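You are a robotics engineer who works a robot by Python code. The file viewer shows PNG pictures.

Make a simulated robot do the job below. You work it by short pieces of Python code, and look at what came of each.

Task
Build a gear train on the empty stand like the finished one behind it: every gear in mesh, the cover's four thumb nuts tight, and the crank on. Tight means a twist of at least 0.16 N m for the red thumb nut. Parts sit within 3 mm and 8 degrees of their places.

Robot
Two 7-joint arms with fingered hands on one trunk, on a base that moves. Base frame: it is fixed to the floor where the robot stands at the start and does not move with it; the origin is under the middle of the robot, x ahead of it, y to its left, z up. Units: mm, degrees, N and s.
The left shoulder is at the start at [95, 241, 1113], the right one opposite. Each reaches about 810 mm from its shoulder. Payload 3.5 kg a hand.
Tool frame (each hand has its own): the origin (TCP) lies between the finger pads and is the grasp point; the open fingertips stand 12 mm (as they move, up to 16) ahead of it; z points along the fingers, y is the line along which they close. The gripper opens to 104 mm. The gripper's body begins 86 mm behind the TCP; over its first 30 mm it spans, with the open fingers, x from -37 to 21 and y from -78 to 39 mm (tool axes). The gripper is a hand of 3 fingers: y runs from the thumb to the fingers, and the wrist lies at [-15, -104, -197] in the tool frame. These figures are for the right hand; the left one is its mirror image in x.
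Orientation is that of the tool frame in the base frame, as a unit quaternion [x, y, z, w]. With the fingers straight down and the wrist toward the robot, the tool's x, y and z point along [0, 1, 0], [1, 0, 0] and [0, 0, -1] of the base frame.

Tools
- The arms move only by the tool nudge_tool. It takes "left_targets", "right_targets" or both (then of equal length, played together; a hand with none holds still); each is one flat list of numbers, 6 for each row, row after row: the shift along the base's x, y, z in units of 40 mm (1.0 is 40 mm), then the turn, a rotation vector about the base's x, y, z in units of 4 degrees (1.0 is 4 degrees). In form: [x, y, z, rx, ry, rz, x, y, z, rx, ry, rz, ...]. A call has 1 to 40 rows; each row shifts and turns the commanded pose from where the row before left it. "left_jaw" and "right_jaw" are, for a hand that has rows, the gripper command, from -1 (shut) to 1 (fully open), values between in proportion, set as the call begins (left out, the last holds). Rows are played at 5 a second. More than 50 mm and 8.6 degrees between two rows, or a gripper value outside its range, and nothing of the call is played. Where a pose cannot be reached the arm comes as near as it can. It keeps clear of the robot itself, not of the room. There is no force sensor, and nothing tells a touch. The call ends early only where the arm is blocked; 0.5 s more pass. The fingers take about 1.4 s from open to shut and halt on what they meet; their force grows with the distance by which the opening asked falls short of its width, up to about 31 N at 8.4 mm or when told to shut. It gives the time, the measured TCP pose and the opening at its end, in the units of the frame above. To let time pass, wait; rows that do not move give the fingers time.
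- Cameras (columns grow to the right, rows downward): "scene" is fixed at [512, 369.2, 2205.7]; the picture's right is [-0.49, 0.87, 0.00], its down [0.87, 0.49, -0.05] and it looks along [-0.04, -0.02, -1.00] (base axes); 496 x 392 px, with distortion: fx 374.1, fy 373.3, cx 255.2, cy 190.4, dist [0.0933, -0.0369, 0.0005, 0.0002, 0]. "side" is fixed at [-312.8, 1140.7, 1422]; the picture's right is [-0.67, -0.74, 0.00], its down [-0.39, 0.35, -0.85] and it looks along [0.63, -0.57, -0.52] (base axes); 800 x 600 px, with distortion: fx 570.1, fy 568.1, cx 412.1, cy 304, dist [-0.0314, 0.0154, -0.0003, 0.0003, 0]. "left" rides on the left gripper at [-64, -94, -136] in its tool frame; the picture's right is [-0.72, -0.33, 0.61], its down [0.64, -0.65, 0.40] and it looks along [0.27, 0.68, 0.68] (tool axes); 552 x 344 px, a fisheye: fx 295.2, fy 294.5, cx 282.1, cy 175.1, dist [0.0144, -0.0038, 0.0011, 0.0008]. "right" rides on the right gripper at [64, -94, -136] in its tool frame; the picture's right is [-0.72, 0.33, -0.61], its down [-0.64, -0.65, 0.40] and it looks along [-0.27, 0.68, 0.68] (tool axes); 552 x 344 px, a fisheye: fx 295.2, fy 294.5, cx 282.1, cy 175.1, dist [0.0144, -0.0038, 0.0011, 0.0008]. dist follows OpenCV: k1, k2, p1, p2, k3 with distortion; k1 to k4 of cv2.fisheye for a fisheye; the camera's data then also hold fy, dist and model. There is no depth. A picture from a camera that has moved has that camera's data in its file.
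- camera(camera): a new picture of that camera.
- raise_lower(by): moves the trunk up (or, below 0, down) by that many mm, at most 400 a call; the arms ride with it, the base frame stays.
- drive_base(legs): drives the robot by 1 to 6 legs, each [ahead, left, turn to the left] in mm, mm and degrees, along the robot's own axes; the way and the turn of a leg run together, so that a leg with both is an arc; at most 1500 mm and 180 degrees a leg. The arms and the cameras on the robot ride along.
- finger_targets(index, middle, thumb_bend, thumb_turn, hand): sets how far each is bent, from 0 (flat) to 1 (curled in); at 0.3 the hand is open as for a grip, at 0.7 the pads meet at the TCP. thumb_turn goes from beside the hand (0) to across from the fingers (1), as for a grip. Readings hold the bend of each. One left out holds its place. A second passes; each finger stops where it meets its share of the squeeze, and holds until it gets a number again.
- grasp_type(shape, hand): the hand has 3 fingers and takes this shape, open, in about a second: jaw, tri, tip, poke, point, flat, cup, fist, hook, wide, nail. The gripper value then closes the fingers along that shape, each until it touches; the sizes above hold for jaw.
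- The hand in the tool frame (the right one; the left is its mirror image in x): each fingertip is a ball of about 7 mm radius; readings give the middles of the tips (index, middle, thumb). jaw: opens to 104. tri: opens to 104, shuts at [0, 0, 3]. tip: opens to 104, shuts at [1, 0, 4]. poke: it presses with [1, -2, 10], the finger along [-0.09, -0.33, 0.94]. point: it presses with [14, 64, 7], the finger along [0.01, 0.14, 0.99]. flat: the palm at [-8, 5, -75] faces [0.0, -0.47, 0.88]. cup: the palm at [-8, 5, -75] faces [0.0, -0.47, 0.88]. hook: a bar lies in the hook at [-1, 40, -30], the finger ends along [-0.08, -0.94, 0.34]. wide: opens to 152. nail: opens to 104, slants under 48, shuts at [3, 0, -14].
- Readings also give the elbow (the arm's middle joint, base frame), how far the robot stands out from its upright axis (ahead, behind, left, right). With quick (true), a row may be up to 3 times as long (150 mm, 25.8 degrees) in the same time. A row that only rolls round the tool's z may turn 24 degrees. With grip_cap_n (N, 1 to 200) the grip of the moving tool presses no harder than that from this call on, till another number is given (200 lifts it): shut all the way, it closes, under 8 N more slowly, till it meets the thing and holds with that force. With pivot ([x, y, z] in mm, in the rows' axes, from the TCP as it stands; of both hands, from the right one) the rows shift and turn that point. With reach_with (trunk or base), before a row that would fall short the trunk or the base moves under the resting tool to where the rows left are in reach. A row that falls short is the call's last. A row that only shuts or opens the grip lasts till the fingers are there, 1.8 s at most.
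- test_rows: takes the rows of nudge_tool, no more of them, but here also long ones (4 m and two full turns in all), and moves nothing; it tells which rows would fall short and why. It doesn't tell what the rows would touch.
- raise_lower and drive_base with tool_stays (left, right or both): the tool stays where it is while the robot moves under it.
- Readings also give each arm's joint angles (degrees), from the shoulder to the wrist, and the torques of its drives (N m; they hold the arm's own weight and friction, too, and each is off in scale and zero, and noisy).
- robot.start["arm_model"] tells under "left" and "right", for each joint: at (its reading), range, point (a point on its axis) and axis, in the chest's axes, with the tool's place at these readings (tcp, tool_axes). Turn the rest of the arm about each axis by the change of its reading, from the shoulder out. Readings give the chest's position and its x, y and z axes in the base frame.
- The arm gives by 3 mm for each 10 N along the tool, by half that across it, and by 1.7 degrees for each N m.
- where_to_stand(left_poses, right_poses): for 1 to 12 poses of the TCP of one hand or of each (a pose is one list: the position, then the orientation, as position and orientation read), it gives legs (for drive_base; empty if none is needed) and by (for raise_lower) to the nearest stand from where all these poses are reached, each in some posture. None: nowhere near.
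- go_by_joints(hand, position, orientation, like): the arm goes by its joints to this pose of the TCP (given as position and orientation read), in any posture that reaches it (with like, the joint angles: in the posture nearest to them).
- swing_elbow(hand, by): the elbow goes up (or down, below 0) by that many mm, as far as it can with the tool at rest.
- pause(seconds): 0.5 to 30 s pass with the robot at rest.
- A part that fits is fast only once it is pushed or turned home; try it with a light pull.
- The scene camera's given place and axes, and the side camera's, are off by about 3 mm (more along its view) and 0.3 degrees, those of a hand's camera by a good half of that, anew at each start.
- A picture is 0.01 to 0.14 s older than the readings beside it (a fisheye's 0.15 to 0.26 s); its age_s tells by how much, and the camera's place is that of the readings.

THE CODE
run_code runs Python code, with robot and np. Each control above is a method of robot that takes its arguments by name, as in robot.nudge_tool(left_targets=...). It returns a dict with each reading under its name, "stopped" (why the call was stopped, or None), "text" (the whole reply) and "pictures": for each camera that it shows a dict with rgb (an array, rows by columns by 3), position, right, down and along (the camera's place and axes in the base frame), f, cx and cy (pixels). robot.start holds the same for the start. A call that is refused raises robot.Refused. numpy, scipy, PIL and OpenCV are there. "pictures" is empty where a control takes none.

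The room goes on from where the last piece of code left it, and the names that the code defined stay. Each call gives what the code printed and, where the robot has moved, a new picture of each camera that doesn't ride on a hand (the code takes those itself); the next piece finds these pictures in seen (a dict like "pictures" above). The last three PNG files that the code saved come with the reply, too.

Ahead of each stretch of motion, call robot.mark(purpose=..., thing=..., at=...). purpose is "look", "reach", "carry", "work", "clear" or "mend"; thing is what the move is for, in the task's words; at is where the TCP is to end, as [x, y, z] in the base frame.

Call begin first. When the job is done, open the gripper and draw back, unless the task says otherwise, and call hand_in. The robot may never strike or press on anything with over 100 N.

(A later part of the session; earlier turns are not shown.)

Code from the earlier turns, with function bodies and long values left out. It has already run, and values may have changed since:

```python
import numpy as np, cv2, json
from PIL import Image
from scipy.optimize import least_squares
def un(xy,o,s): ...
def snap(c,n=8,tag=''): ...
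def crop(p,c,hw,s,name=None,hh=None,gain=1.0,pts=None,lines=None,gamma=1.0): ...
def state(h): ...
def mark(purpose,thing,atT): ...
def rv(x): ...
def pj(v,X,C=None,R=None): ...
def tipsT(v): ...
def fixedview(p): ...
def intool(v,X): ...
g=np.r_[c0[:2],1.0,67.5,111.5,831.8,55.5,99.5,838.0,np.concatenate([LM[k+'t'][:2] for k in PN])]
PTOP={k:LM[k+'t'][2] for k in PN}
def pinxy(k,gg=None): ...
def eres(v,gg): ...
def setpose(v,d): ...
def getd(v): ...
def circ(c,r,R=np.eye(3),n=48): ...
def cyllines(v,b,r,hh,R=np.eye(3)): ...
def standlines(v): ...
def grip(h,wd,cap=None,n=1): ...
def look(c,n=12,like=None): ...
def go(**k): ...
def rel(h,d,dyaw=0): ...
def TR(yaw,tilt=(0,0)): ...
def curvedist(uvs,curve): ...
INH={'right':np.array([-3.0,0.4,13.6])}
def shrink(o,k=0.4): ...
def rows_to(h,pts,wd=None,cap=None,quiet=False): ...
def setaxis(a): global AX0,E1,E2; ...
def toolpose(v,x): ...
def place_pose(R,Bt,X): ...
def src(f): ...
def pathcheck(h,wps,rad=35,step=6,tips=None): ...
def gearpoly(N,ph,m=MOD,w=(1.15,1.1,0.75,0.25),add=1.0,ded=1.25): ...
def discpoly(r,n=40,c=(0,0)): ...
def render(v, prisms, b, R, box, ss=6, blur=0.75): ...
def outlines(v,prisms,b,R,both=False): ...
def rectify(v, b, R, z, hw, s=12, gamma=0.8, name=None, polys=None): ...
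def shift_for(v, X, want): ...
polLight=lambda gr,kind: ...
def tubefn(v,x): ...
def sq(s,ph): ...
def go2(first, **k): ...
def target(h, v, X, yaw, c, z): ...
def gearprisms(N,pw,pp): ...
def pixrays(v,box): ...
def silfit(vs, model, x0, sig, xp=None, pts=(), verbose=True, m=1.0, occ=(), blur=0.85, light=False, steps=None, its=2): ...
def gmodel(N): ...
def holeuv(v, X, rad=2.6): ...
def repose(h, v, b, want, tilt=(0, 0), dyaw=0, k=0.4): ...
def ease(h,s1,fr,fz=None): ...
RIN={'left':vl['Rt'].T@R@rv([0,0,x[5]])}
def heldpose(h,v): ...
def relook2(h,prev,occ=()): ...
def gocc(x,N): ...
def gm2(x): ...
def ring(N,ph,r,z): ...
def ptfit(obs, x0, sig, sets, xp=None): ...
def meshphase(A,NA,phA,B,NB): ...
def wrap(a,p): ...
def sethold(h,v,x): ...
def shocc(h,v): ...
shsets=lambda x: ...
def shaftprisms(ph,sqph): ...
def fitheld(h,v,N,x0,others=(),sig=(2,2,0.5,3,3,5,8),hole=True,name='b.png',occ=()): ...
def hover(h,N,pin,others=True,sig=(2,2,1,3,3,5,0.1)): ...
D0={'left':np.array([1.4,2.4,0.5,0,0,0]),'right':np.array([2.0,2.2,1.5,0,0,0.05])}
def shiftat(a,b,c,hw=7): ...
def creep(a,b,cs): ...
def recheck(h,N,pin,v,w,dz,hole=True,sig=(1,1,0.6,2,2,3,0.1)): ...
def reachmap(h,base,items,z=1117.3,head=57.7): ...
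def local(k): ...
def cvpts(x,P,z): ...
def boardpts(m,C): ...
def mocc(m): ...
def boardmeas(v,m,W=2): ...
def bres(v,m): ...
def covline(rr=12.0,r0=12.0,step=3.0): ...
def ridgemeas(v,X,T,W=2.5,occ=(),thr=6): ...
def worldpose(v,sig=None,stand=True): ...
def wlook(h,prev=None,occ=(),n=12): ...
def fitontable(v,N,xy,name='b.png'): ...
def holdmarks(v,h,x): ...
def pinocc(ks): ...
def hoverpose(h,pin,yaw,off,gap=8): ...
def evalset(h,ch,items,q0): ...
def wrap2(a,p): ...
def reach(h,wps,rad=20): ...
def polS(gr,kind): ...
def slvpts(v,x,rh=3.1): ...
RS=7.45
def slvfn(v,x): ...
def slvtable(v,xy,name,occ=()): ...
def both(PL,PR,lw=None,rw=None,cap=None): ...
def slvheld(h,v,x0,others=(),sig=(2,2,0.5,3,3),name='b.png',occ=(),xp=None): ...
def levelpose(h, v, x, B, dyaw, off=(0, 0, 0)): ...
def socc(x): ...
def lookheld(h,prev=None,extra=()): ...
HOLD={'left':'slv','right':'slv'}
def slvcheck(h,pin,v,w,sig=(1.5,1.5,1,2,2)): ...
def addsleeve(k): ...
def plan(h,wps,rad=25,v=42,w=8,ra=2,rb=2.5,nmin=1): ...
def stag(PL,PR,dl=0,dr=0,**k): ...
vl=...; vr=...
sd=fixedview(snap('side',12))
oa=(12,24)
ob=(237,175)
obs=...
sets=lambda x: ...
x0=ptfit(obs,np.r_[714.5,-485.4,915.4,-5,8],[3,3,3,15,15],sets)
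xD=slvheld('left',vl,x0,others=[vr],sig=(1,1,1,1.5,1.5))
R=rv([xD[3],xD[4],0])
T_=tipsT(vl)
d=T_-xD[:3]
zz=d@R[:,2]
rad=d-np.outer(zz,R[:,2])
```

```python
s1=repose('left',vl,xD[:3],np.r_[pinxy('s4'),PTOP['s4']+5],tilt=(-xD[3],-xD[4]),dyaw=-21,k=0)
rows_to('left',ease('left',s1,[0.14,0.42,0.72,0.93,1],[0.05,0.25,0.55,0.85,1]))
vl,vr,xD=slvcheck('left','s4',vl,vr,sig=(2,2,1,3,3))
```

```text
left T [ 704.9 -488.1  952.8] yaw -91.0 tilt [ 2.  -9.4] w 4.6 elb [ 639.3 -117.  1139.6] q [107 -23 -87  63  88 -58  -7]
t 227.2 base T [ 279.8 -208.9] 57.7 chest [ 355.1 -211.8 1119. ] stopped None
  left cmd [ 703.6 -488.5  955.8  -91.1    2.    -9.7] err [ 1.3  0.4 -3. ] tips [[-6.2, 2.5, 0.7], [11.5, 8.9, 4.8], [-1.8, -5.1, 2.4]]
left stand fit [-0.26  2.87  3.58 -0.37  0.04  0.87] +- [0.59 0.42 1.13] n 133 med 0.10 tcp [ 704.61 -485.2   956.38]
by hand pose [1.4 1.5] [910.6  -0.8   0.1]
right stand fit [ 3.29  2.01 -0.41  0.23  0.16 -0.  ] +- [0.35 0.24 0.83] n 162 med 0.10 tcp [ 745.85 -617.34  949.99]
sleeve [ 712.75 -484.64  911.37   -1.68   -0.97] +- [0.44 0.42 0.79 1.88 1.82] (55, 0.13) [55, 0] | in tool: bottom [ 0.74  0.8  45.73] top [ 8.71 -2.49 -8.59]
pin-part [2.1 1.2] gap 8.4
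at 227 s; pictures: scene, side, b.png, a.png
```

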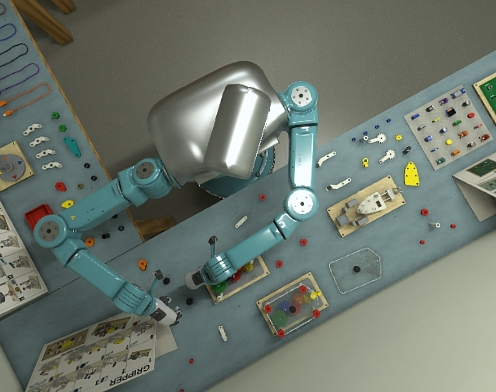

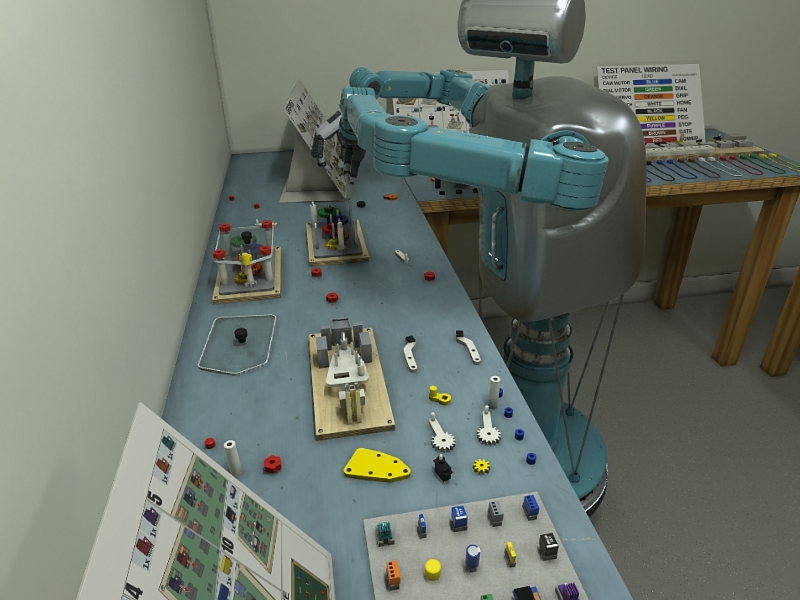

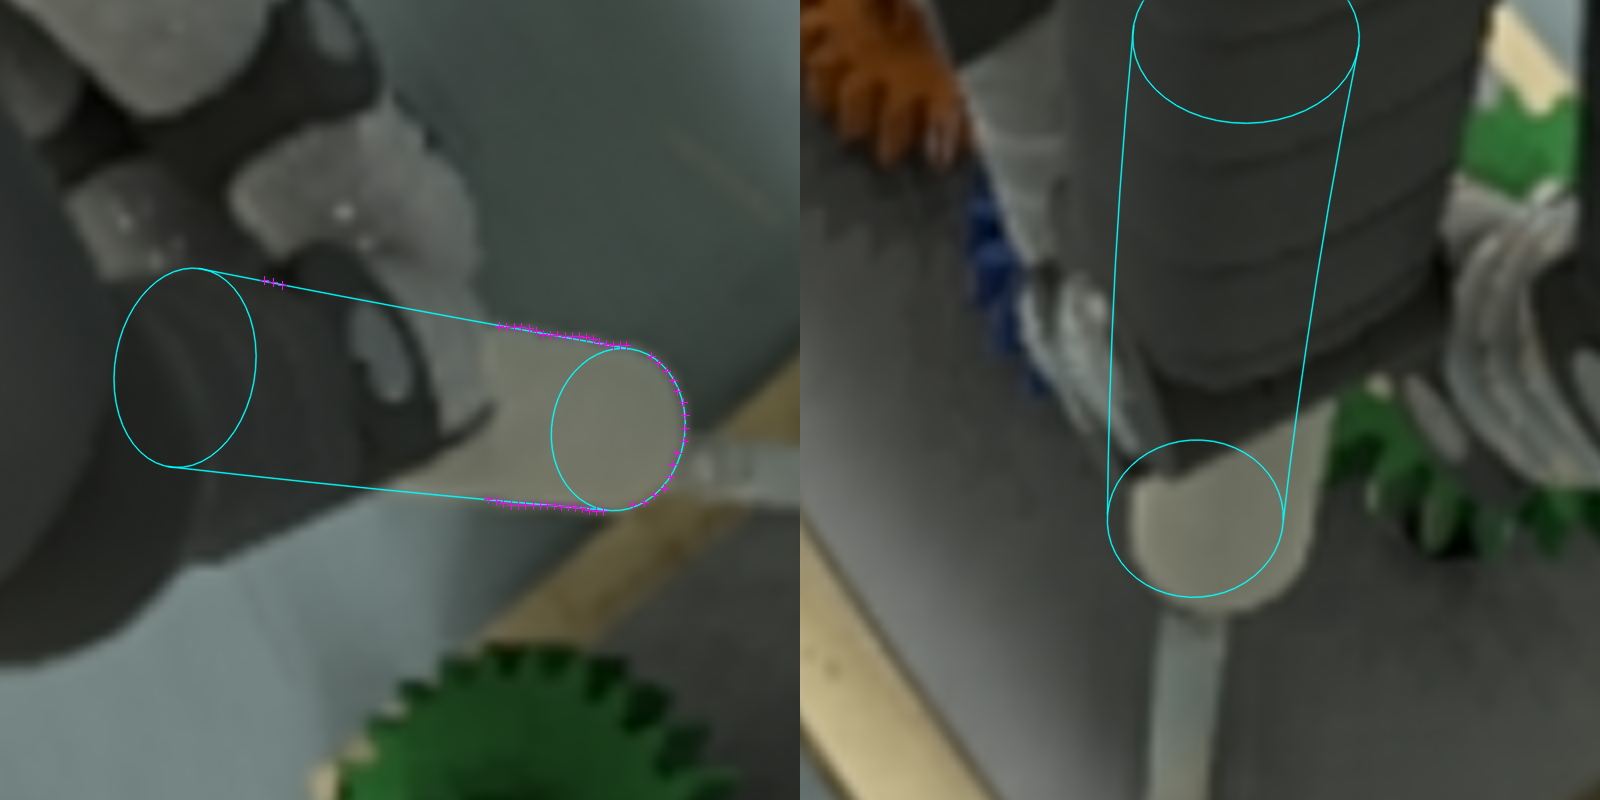

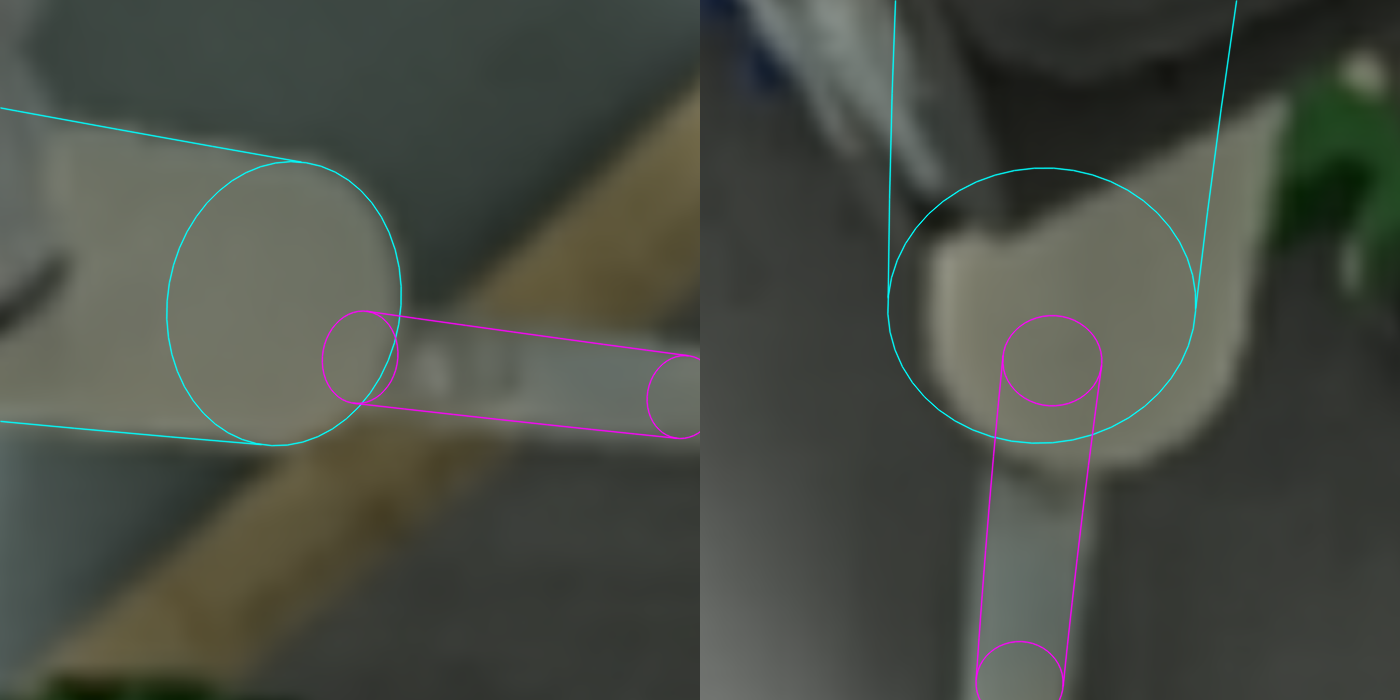

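```python
def orig(u,X,hw): c=pj(u,X)[0]; return (int(round(c[0]-hw)),int(round(c[1]-hw)))
Xs=np.r_[pinxy('s4'),PTOP['s4']]; ol=orig(vl,Xs,25); orr=orig(vr,Xs,25)
sh=lambda P:[(p[0]-700,p[1]) for p in P]
obs=[(vr,orr,14,'side',sh([(928,280),(925,320),(1283,120),(1265,220),(1248,320)])),(vr,orr,14,'rimB',sh([(945,400),(990,448),(1120,472),(1185,447),(1230,395)])),
     (vl,ol,14,'side',[(90,120),(180,136),(270,152),(50,425),(150,437),(230,444)]),(vl,ol,14,'rimB',[(350,175),(385,220),(403,280),(320,435)])]
x0=ptfit(obs,np.r_[714.5,-484.6,909,-0.5,0],[3,3,3,1,1],sets); print('pin-part',pinxy('s4')-x0[:2],x0[2]-PTOP['s4'],'in tool',intool(vl,x0[:3]))
R=rv([x0[3],x0[4],0])
ims=[crop(u['p'],pj(u,Xs-[0,0,15])[0],40,10,None,lines=cyllines(u,x0[:3],RS,55,R)+[(L,(255,0,255)) for L in cyllines(u,np.r_[pinxy('s4'),837.7],2.8,PTOP['s4']-837.7)],gamma=0.6) for u in (vl,vr)]
Image.fromarray(np.hstack(ims)).save('a.png')
crop(vl['p'],(400,220),150,3,'b.png',hh=124,gamma=0.6,lines=standlines(vl),pts=vl['em'][1] if np.ndim(vl['em'][1])==2 else None)
```

```text
fit [ 714.34 -486.1   908.36    0.03    0.32] +- [0.15 0.14 0.33 0.68 0.69] res [ 0.5  0.5 -0.1 -0.4 -0.7  0.3  0.5  0.6 -0.  -0.5 -0.5 -0.5 -0.6  0.4  0.5  0.4 -0.5 -0.3 -0.4 -0.1]
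pin-part [0.5 2.6] 5.423354542953803 in tool [ 1.8  2.4 48.9]
b.png origin (250, 96) scale 3
at 227 s; pictures: a.png, b.png
```

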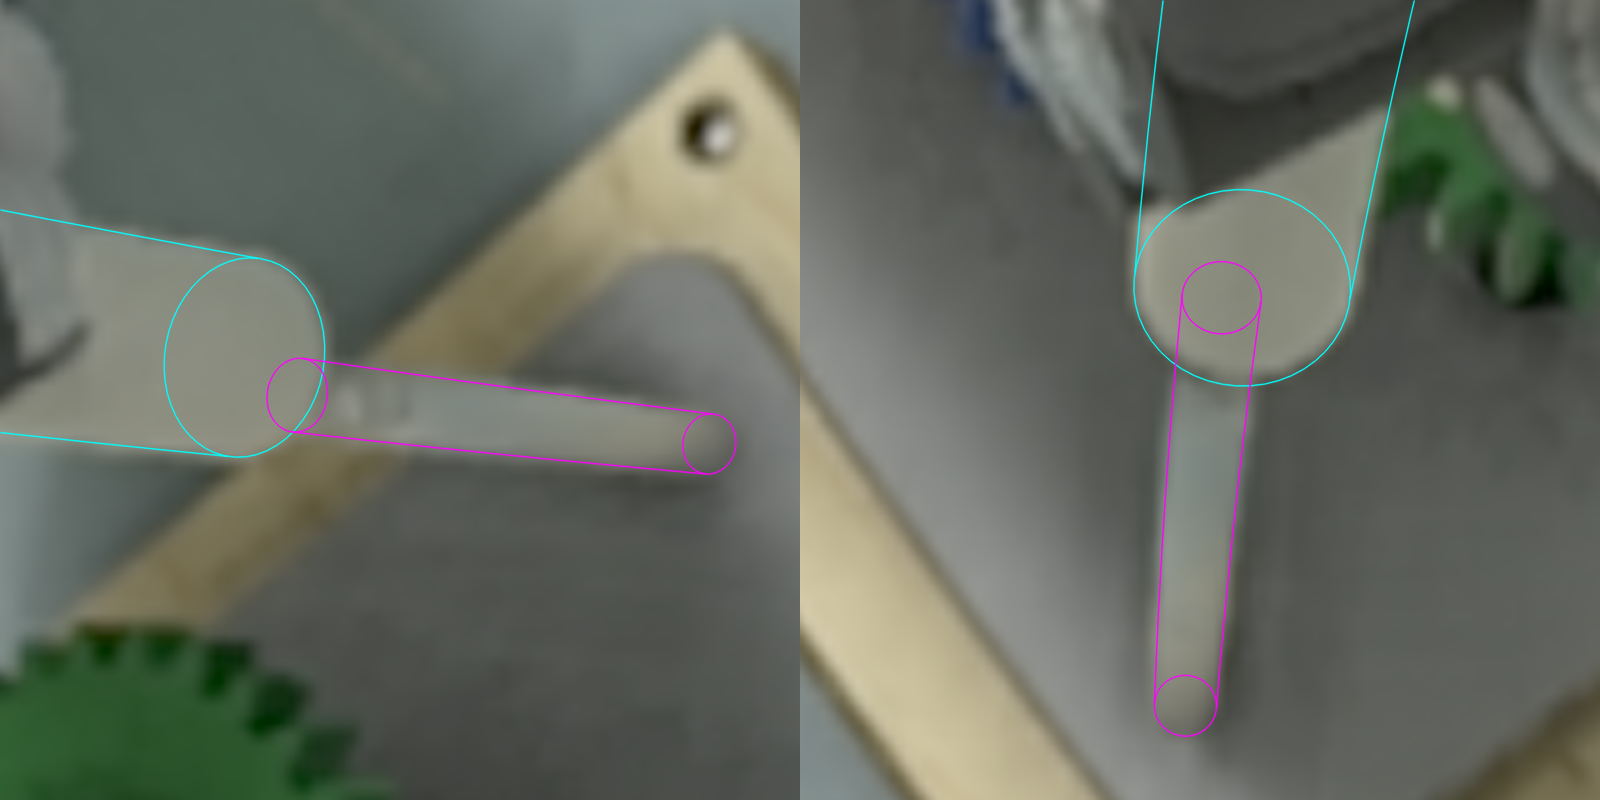

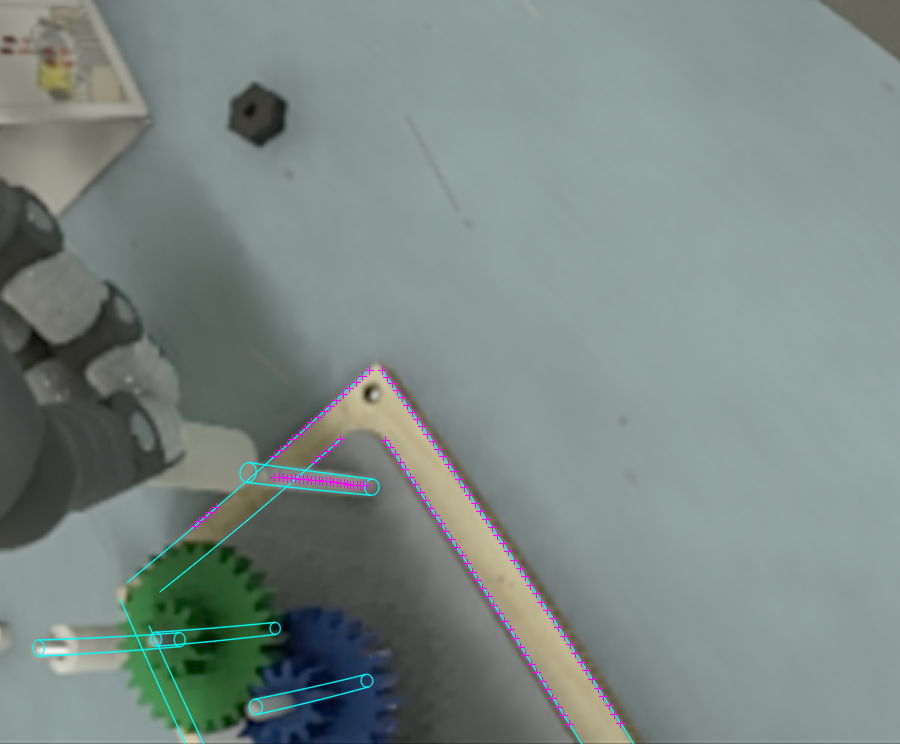

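```python
sethold('left',[m for m in [vl]][0],np.r_[x0,0])  # placeholder, replaced below
INH['left']=np.array([1.15,1.15,46.5]); ax=np.array([9.99,-1.16,-7.89])-np.array([1.22,1.16,46.36]); ax/=np.linalg.norm(ax)
e1=np.cross([0,1,0],ax); e1/=np.linalg.norm(e1); RIN['left']=np.c_[e1,np.cross(ax,e1),ax]
def jointslv(h,v,w,obs,si=(0.5,0.5,0.5)):
    d0=np.r_[getd(v),getd(w),0,0,0]; I0=INH[h].copy(); dv=D0[h]; dw=D0[w['cam']]
    def res(d):
        setpose(v,d[:6]); setpose(w,d[6:12]); b=v['t']+v['Rt']@(I0+d[12:]); R=v['Rt']@RIN[h]; out=[eres(v,g),eres(w,g),(d[:6]-dv)/[1.2,1.2,1.2,0.15,0.15,0.15],(d[6:12]-dw)/[1.2,1.2,1.2,0.15,0.15,0.15],d[12:]/si]
        for u,o,s,k,pts in obs:
            q=np.array([un(p,o,s) for p in pts])
            if k=='side': L=cyllines(u,b,RS+0.2,55,R)[2:]; dd=np.array([curvedist(q,l) for l in L]); out.append(dd[np.argmin(np.abs(dd),0),np.arange(len(q))]/0.3)
            else: out.append(curvedist(q,pj(u,circ(b,RS+0.2,R,96)))/0.3)
        return np.concatenate(out)
    r_=least_squares(res,d0); res(r_.x); INH[h]=I0+r_.x[12:]; x=heldpose(h,v); print(np.round(r_.x,2),'\n',np.round(x,2)); return x
x=jointslv('left',vl,vr,obs); print('pin-part',pinxy('s4')-x[:2],x[2]-PTOP['s4'])
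R=rv([x[3],x[4],0])
ims=[crop(u['p'],pj(u,Xs-[0,0,15])[0],40,10,None,lines=cyllines(u,x[:3],RS,55,R)+[(L,(255,0,255)) for L in cyllines(u,np.r_[pinxy('s4'),837.7],3,PTOP['s4']-837.7)],gamma=0.9,gain=1.4) for u in (vl,vr)]
Image.fromarray(np.hstack(ims)).save('a.png')
```

```text
[ 0.7  2.1  2.1 -0.3  0.3  0.7  2.8  2.1 -0.3  0.2 -0.1 -0.   0.1  0.3  0.3] 
 [ 714.1 -486.   908.9   -0.6    0.1  179.7  179.7]
pin-part [0.7 2.6] 5.9173959103544576
at 227 s; pictures: a.png
```

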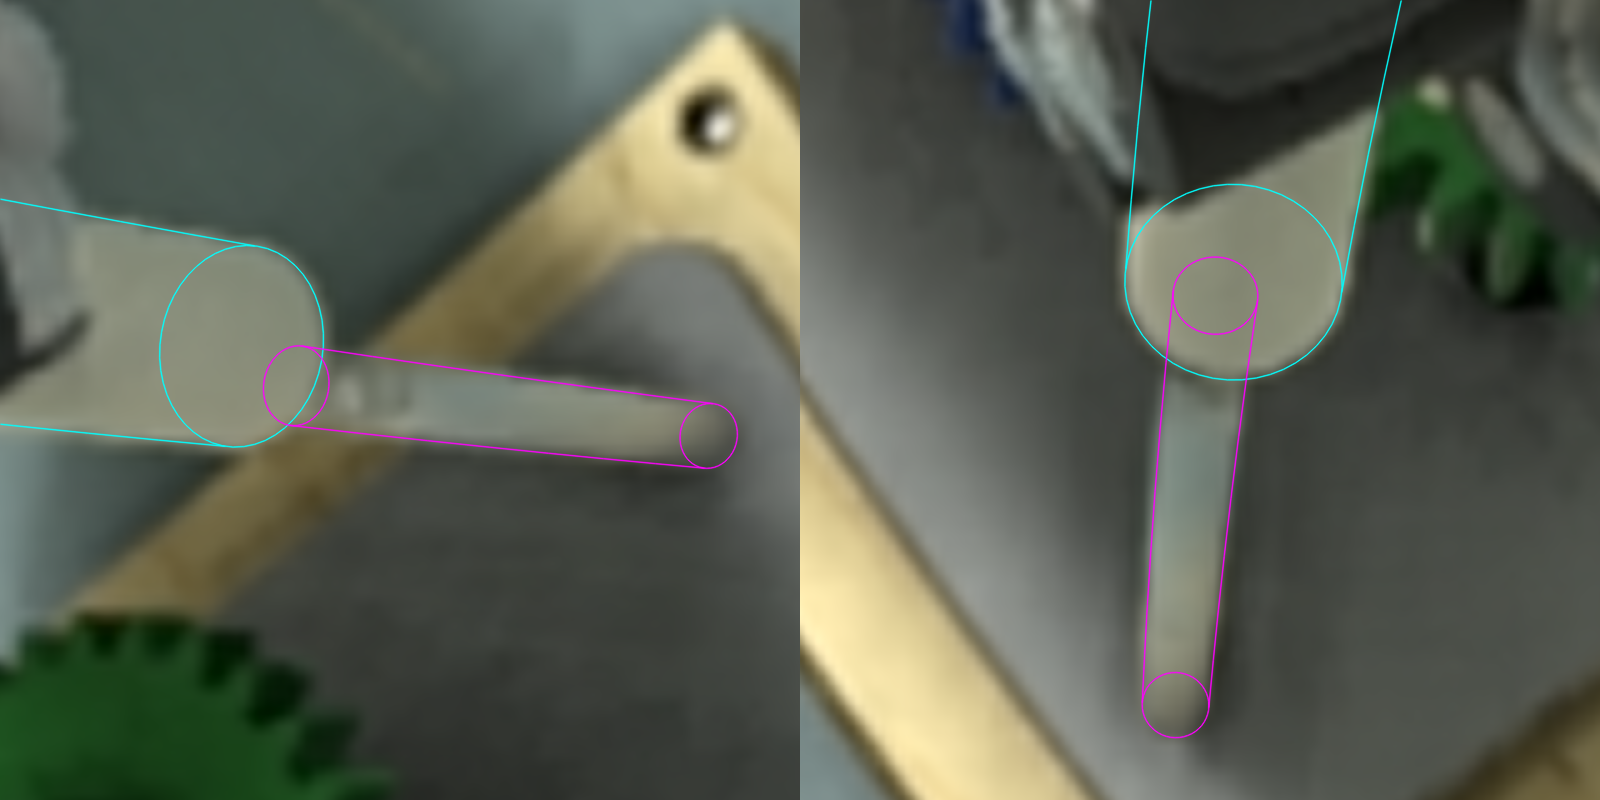

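```python
o=shrink(pinxy('s4')-x[:2]); s0=state('left')
rows_to('left',[s0+[o[0]*f,o[1]*f,-z,0,0,0] for f,z in ((0.6,1),(1,2.4),(1,3.0))])
def look2(h,v,w):
    o=w['cam']; v=lookheld(h,v); w=lookheld(o,w,extra=socc(heldpose(h,v))); return v,w
vl,vr=look2('left',vl,vr); x=heldpose('left',vl); print(x); R=rv([x[3],x[4],0])
ims=[crop(u['p'],pj(u,Xs)[0],25,14,None,gamma=0.9,gain=1.6) for u in (vl,vr)]; Image.fromarray(np.hstack(ims)).save('a.png'); ol=orig(vl,Xs,25); orr=orig(vr,Xs,25)
```

```text
left T [ 704.5 -485.1  951.1] yaw -91.0 tilt [ 2.  -9.3] w 4.6 elb [ 641.4 -113.4 1137. ] q [107 -22 -87  64  88 -57  -6]
t 227.9 base T [ 279.8 -208.9] 57.7 chest [ 355.1 -211.9 1119. ] stopped None
  left cmd [ 704.2 -486.3  952.8  -91.1    2.    -9.7] err [ 0.4  1.2 -1.7] tips [[-6.2, 2.5, 0.7], [12.2, 8.7, 3.2], [-1.8, -5.1, 2.4]]
left stand fit [ 1.12  2.34  2.92 -0.01 -0.09  0.03] +- [0.6  0.44 1.13] n 134 med 0.07 tcp [ 705.65 -482.76  954.02]
right stand fit [ 3.38  2.47 -0.44  0.22  0.15 -0.  ] +- [0.34 0.26 0.78] n 168 med 0.11 tcp [ 745.91 -617.02  949.96]
[ 714.4 -482.6  908.    -0.2   -0.2  179.   179. ]
at 228 s; pictures: scene, side, a.png
```

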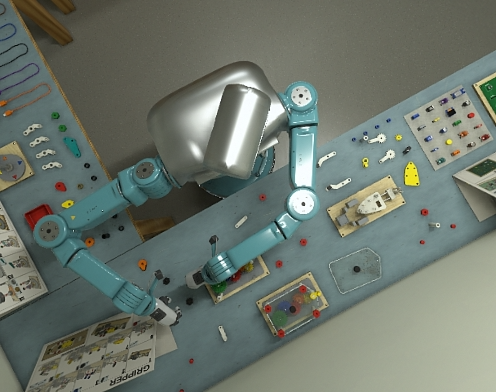

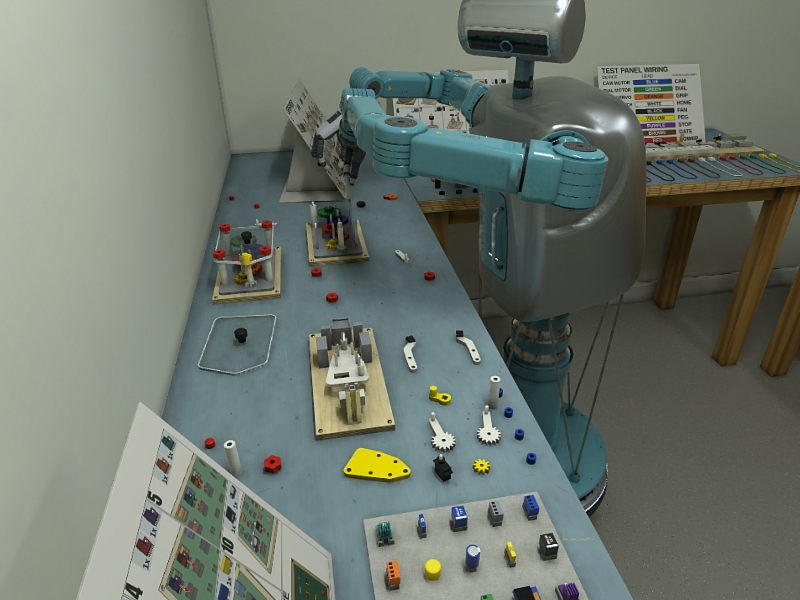

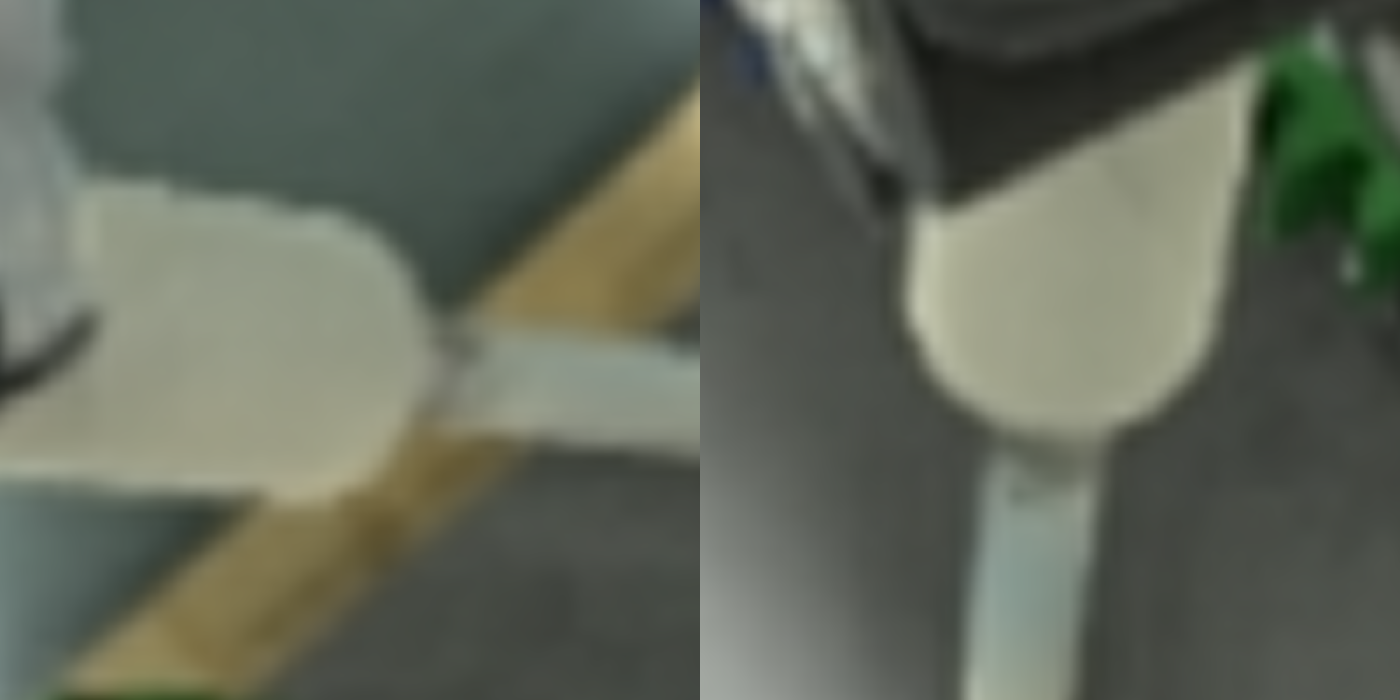

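```python
obs=[(vr,orr,14,'side',sh([(908,240),(905,290),(1253,100),(1237,200),(1218,300)])),(vr,orr,14,'rimB',sh([(925,365),(970,415),(1130,426),(1175,398),(1206,355)])),
     (vl,ol,14,'side',[(110,175),(200,191),(300,207),(40,478),(150,489),(250,499)]),(vl,ol,14,'rimB',[(375,232),(412,278),(430,335),(385,468),(340,497)])]
x=jointslv('left',vl,vr,obs); print('pin-part',pinxy('s4')-x[:2],x[2]-PTOP['s4'])
```

```text
[ 1.7  1.9  1.8 -0.1  0.   0.   3.2  2.6 -0.1  0.1  0.1 -0.   0.   0.   0.2] 
 [ 715.  -483.1  906.7   -0.3   -0.1  179.   179. ]
pin-part [-0.2 -0.4] 3.7850912375311054
at 228 s; pictures: none, as the robot has not moved
```

```python
s0=state('left')
rows_to('left',[s0+[0,-0.15,-z,0,0,0] for z in (1.5,3.3,5.2,7.4,10,12.5,14)])
vl,vr=look2('left',vl,vr); x=heldpose('left',vl); print(x); R=rv([x[3],x[4],0])
ims=[crop(u['p'],pj(u,Xs)[0],40,10,None,gamma=0.9,gain=1.6,lines=cyllines(u,x[:3],RS,55,R)) for u in (vl,vr)]; Image.fromarray(np.hstack(ims)).save('a.png')
```

```text
left T [ 703.9 -485.6  936.7] yaw -90.8 tilt [ 2.  -9.3] w 4.7 elb [ 644.4 -112.3 1131.3] q [105 -22 -88  64  86 -56  -6]
t 229.6 base T [ 279.8 -208.9] 57.7 chest [ 355.1 -211.9 1119. ] stopped None
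  left cmd [ 704.2 -486.5  938.8  -91.1    2.    -9.7] err [-0.3  0.9 -2.1] tips [[-6.2, 2.5, 0.7], [11.8, 8.8, 3.8], [-1.6, -5.5, 2.2]]
left stand fit [ 1.98  3.05  2.6  -0.01 -0.01 -0.09] +- [0.58 0.47 1.06] n 117 med 0.08 tcp [ 705.89 -482.56  939.3 ]
right stand fit [ 3.    2.49 -0.35  0.18  0.07 -0.04] +- [0.45 0.49 0.8 ] n 147 med 0.09 tcp [ 745.61 -616.94  950.05]
[ 714.7 -482.4  893.1   -0.3   -0.1  179.1  179.1]
at 230 s; pictures: scene, side, a.png
```

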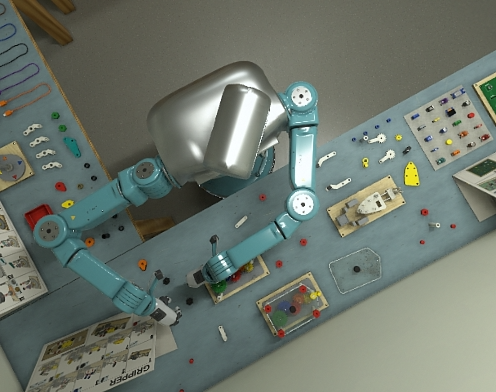

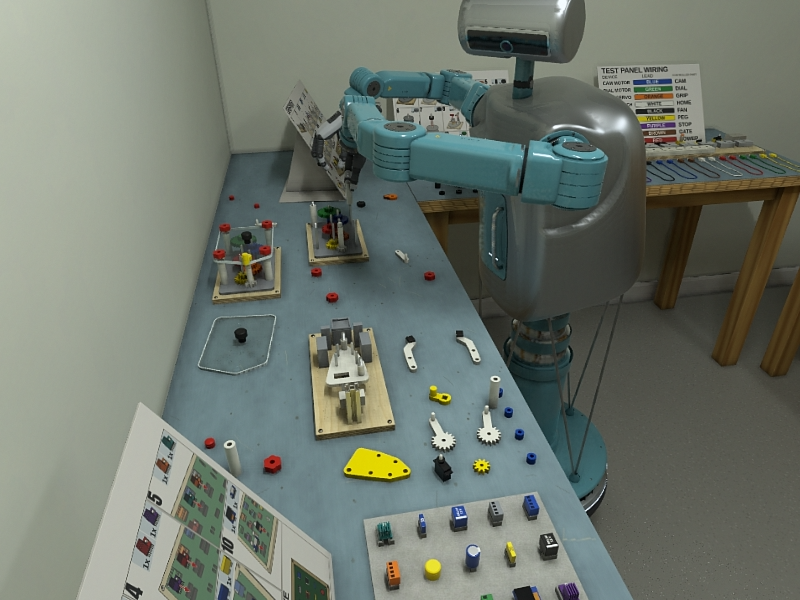

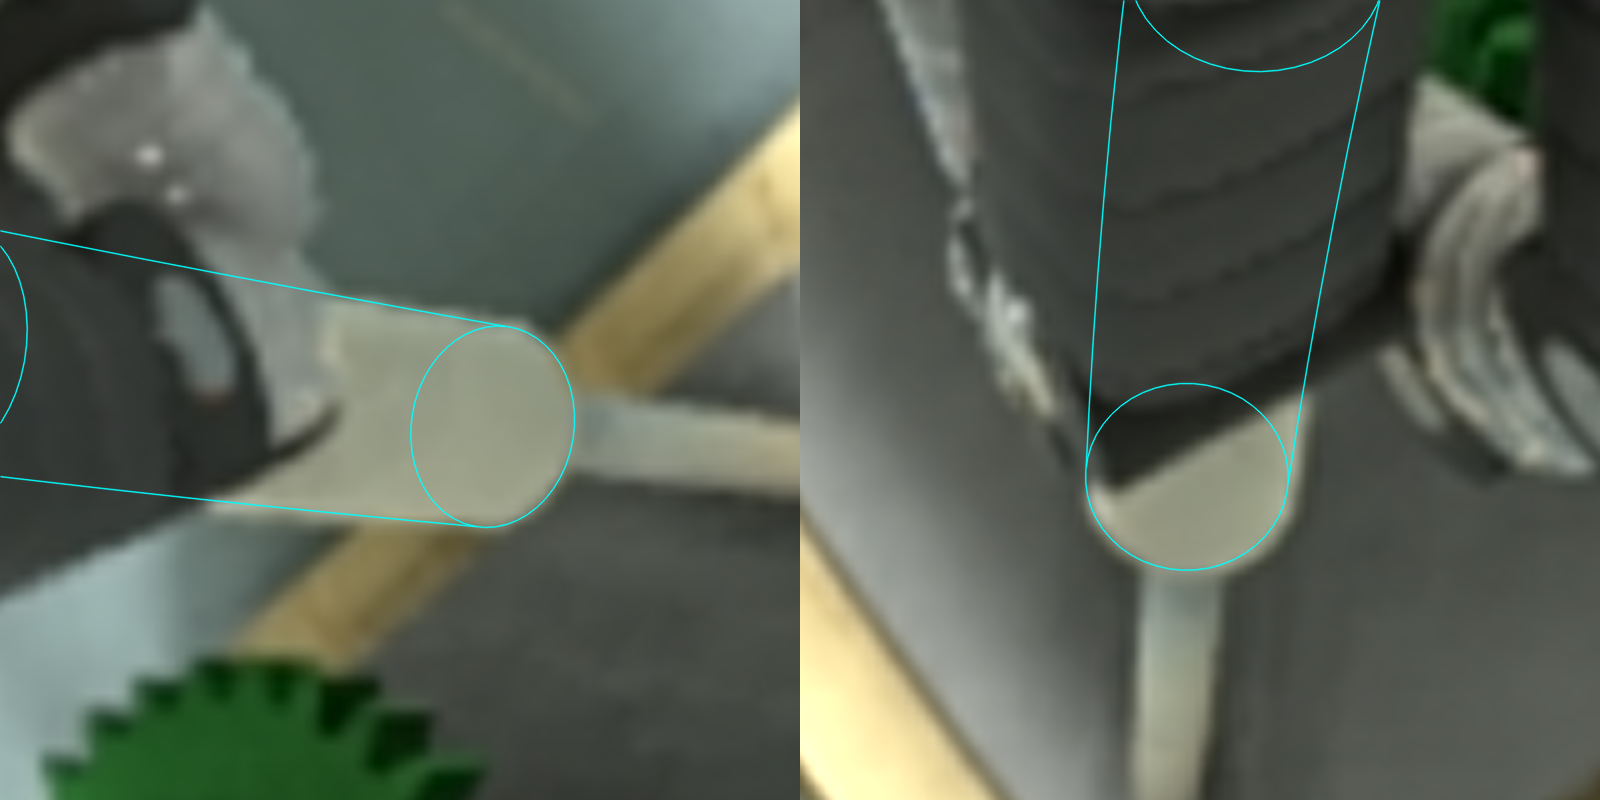

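```python
s0=state('left')
rows_to('left',[s0+[0,-0.3*min(1,z/10),-z,0,0,0] for z in (2.5,7,14,23,32,40,46,49.5,51)])
vl,vr=look2('left',vl,vr); x=heldpose('left',vl); print(x); R=rv([x[3],x[4],0])
ims=[crop(u['p'],pj(u,Xs-[0,0,30])[0],50,8,None,gamma=0.9,gain=1.6,lines=cyllines(u,x[:3],RS,55,R)) for u in (vl,vr)]; Image.fromarray(np.hstack(ims)).save('a.png')
```

```text
left T [ 704.  -486.6  885.6] yaw -91.0 tilt [ 2.  -9.3] w 4.3 elb [ 642.  -111.8 1096.4] q [ 98 -22 -91  64  80 -53  -6]
t 231.9 base T [ 279.8 -208.9] 57.7 chest [ 354.5 -212.3 1118.8] stopped None
  left cmd [ 704.2 -486.8  887.8  -91.1    2.    -9.7] err [-0.1  0.2 -2.2] tips [[-6.2, 2.5, 0.7], [11.8, 8.8, 3.8], [-1.6, -5.5, 2.2]]
left stand fit [ 1.96  2.48 -0.23  0.03 -0.01 -0.01] +- [0.55 0.91 1.23] n 83 med 0.07 tcp [ 706.01 -484.1   885.37]
right stand fit [ 2.93  2.71 -0.32  0.05 -0.01 -0.1 ] +- [0.53 0.52 0.86] n 62 med 0.05 tcp [ 745.2  -616.94  950.18]
[ 714.8 -483.9  839.2   -0.2   -0.1  179.   179. ]
at 232 s; pictures: scene, side, a.png
```

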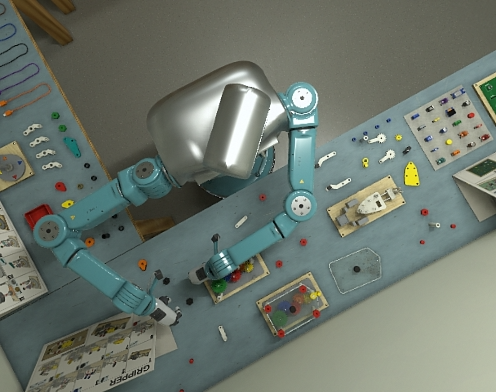

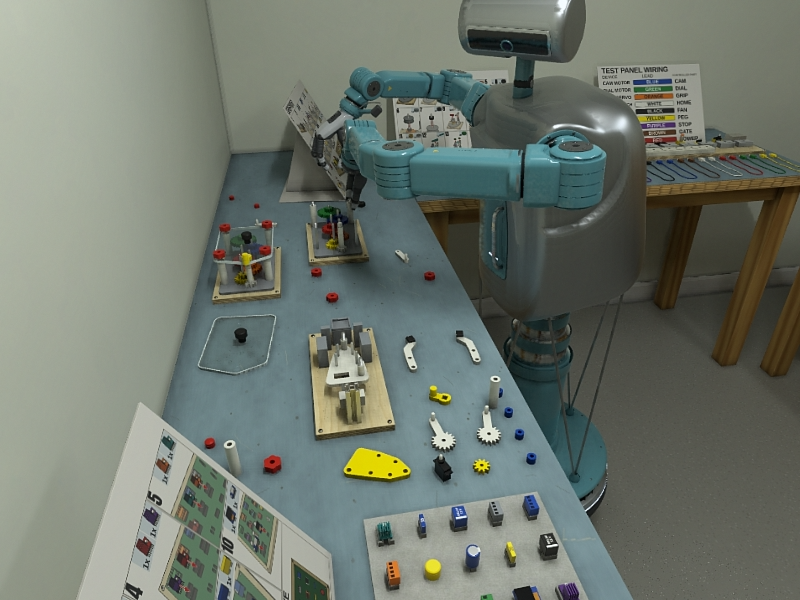

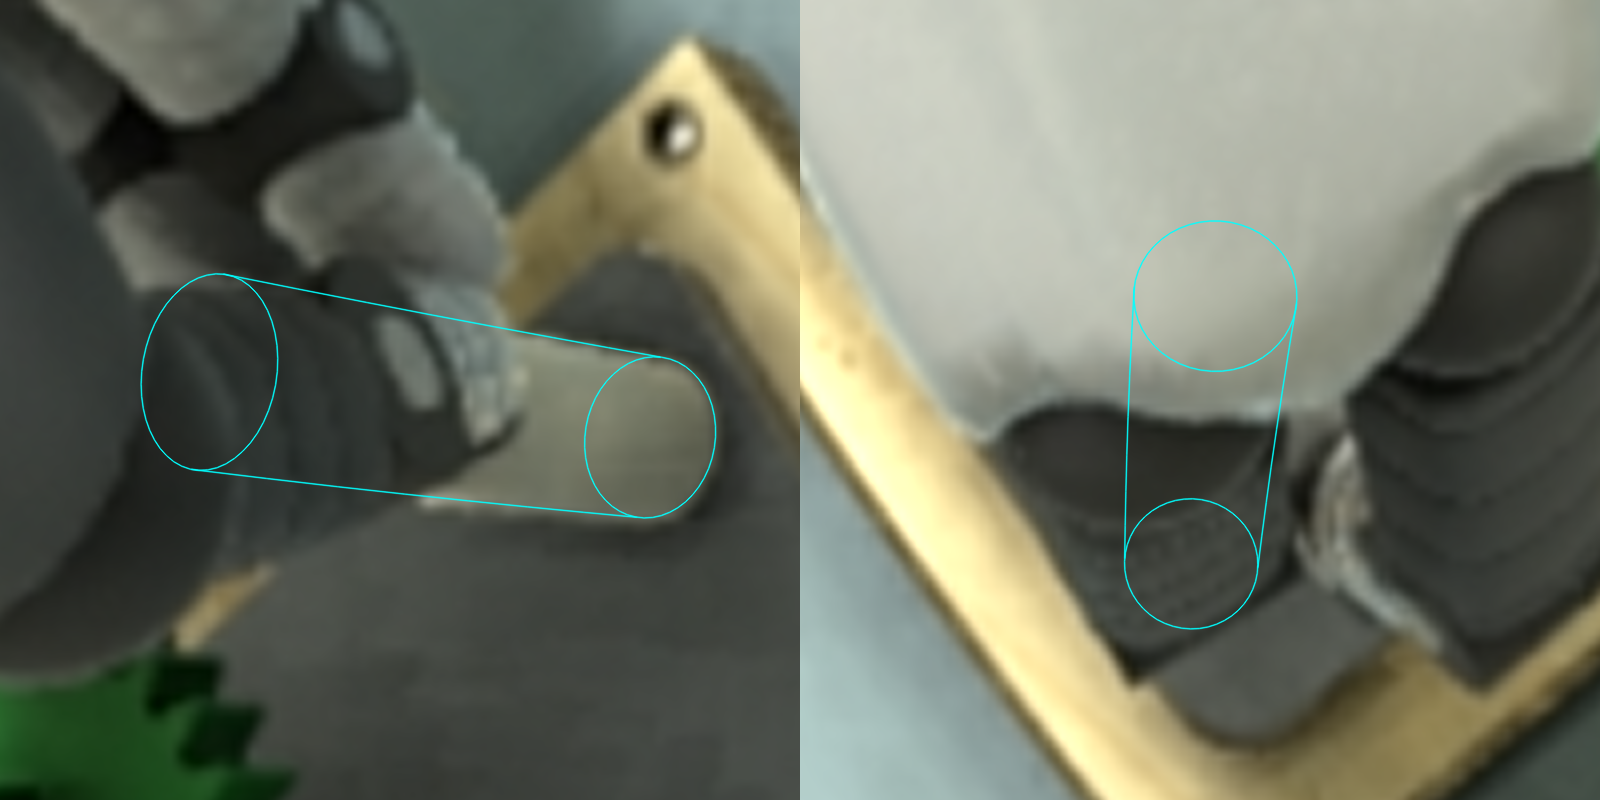

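```python
mark('clear','white sleeve',rel('left',(0,3,60)))
grip('left',28); HOLD['left']=None; addsleeve('s4')
SCxy=np.array([938.5,305.3]); yawC=5
e=SCxy-(TR(yawC)@[1.3,1,0])[:2]-[0.5,3.5]
s0=state('left')
Lw=[rel('left',(-1,2,55)),(770,-300,960,-60,0,0),(880,100,950,-10,0,0),(e[0]-1,e[1]-2,938,yawC,0,0),(e[0],e[1],905,yawC,0,0)]
pathcheck('left',Lw,rad=18,step=8)
mark('reach','white sleeve',(*SCxy,868))
go(L=Lw,rad=18,ra=3)
vl=look('left'); setpose(vl,D0['left']); xC=slvtable(vl,SCxy+[1,2],'b.png')
vr=wlook('right'); Image.fromarray(np.vstack([vl['p']['rgb'],vr['p']['rgb']])).save('a.png')
```

```text
left T [ 704.2 -486.4  885.6] yaw -90.8 tilt [ 2.  -9.3] w 26.1 elb [ 642.  -111.8 1096.4] q [ 98 -22 -91  64  80 -53  -6]
t 233.5 base T [ 279.8 -208.9] 57.7 chest [ 354.7 -212.1 1118.7] stopped None
tips [[-6.0, 20.6, 3.9], [11.1, 20.7, 4.5], [-0.3, -22.6, 3.1]] bend [0.59, 0.59, 0.61, 1.0]
left [ 704. -487.  888.  -91.    2.  -10.] q [ 97 -21 -90  66  78 -54  -5] e 4.0 elbow [ 645. -107. 1091.] (6.6, 's4')
left [ 743. -373.  953.  -72.    1.   -4.] q [108   1 -90  89  81 -55  19] e 0.0 elbow [ 675.    5. 1147.] (41.7, 'shaft')
left [ 794. -214.  958.  -49.    0.    0.] q [109  28 -91 106  77 -59  35] e 0.0 elbow [ 653.  142. 1150.] (106.5, 'shaft')
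left [838. -52. 954. -29.   0.   0.] q [110  50 -93 110  75 -60  37] e 0.0 elbow [ 591.  239. 1143.] (269.4, 'shaft')
left [883. 110. 949.  -9.   0.   0.] q [109  62 -94  98  76 -60  31] e 0.0 elbow [ 540.  282. 1134.] (440.3, 'shaft')
left [929. 272. 940.   3.   0.   0.] q [107  62 -93  67  85 -55  10] e 0.0 elbow [ 544.  280. 1127.] (582.9, 'shaft')
left [937. 300. 905.   5.   0.   0.] q [102  59 -93  58  88 -51   5] e 0.0 elbow [ 554.  273. 1113.] (601.4, 'shaft')
worst (12.8, 's4', array([ 704., -486.,  909.,  -91.,    2.,  -10.]))
left T [937.9 300.6 903.9] yaw 4.9 tilt [-0.1  0.1] w 26.1 elb [ 558.4  272.5 1102.3] q [ 99  59 -86  58  86 -53   4]
t 238.7 base T [ 279.8 -208.9] 57.7 chest [ 356.6 -212.9 1116.3] stopped None
  left cmd [937.1 300.4 905.    5.    0.    0. ] err [ 0.8  0.2 -1.1] tips [[-6.0, 20.6, 3.9], [11.1, 20.7, 4.5], [-0.3, -22.6, 3.1]]
  > left joints allow a turn about the tool's z of: [30.0, -90.0]
hole [939.7 304.2 874.7]
[940.2 304.5 818.9   0.    0. ] (171, 0.11) in tool: top [ 1.5  1.  30.5]
b.png origin (270, 194) scale 8
right world fit [ 2.76  2.72  0.1   0.08 -0.01 -0.03] +- [0.2  0.16 0.52] n 258 119 0 tcp [ 745.37 -616.71  950.6 ]
at 239 s; pictures: scene, side, b.png, a.png
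```

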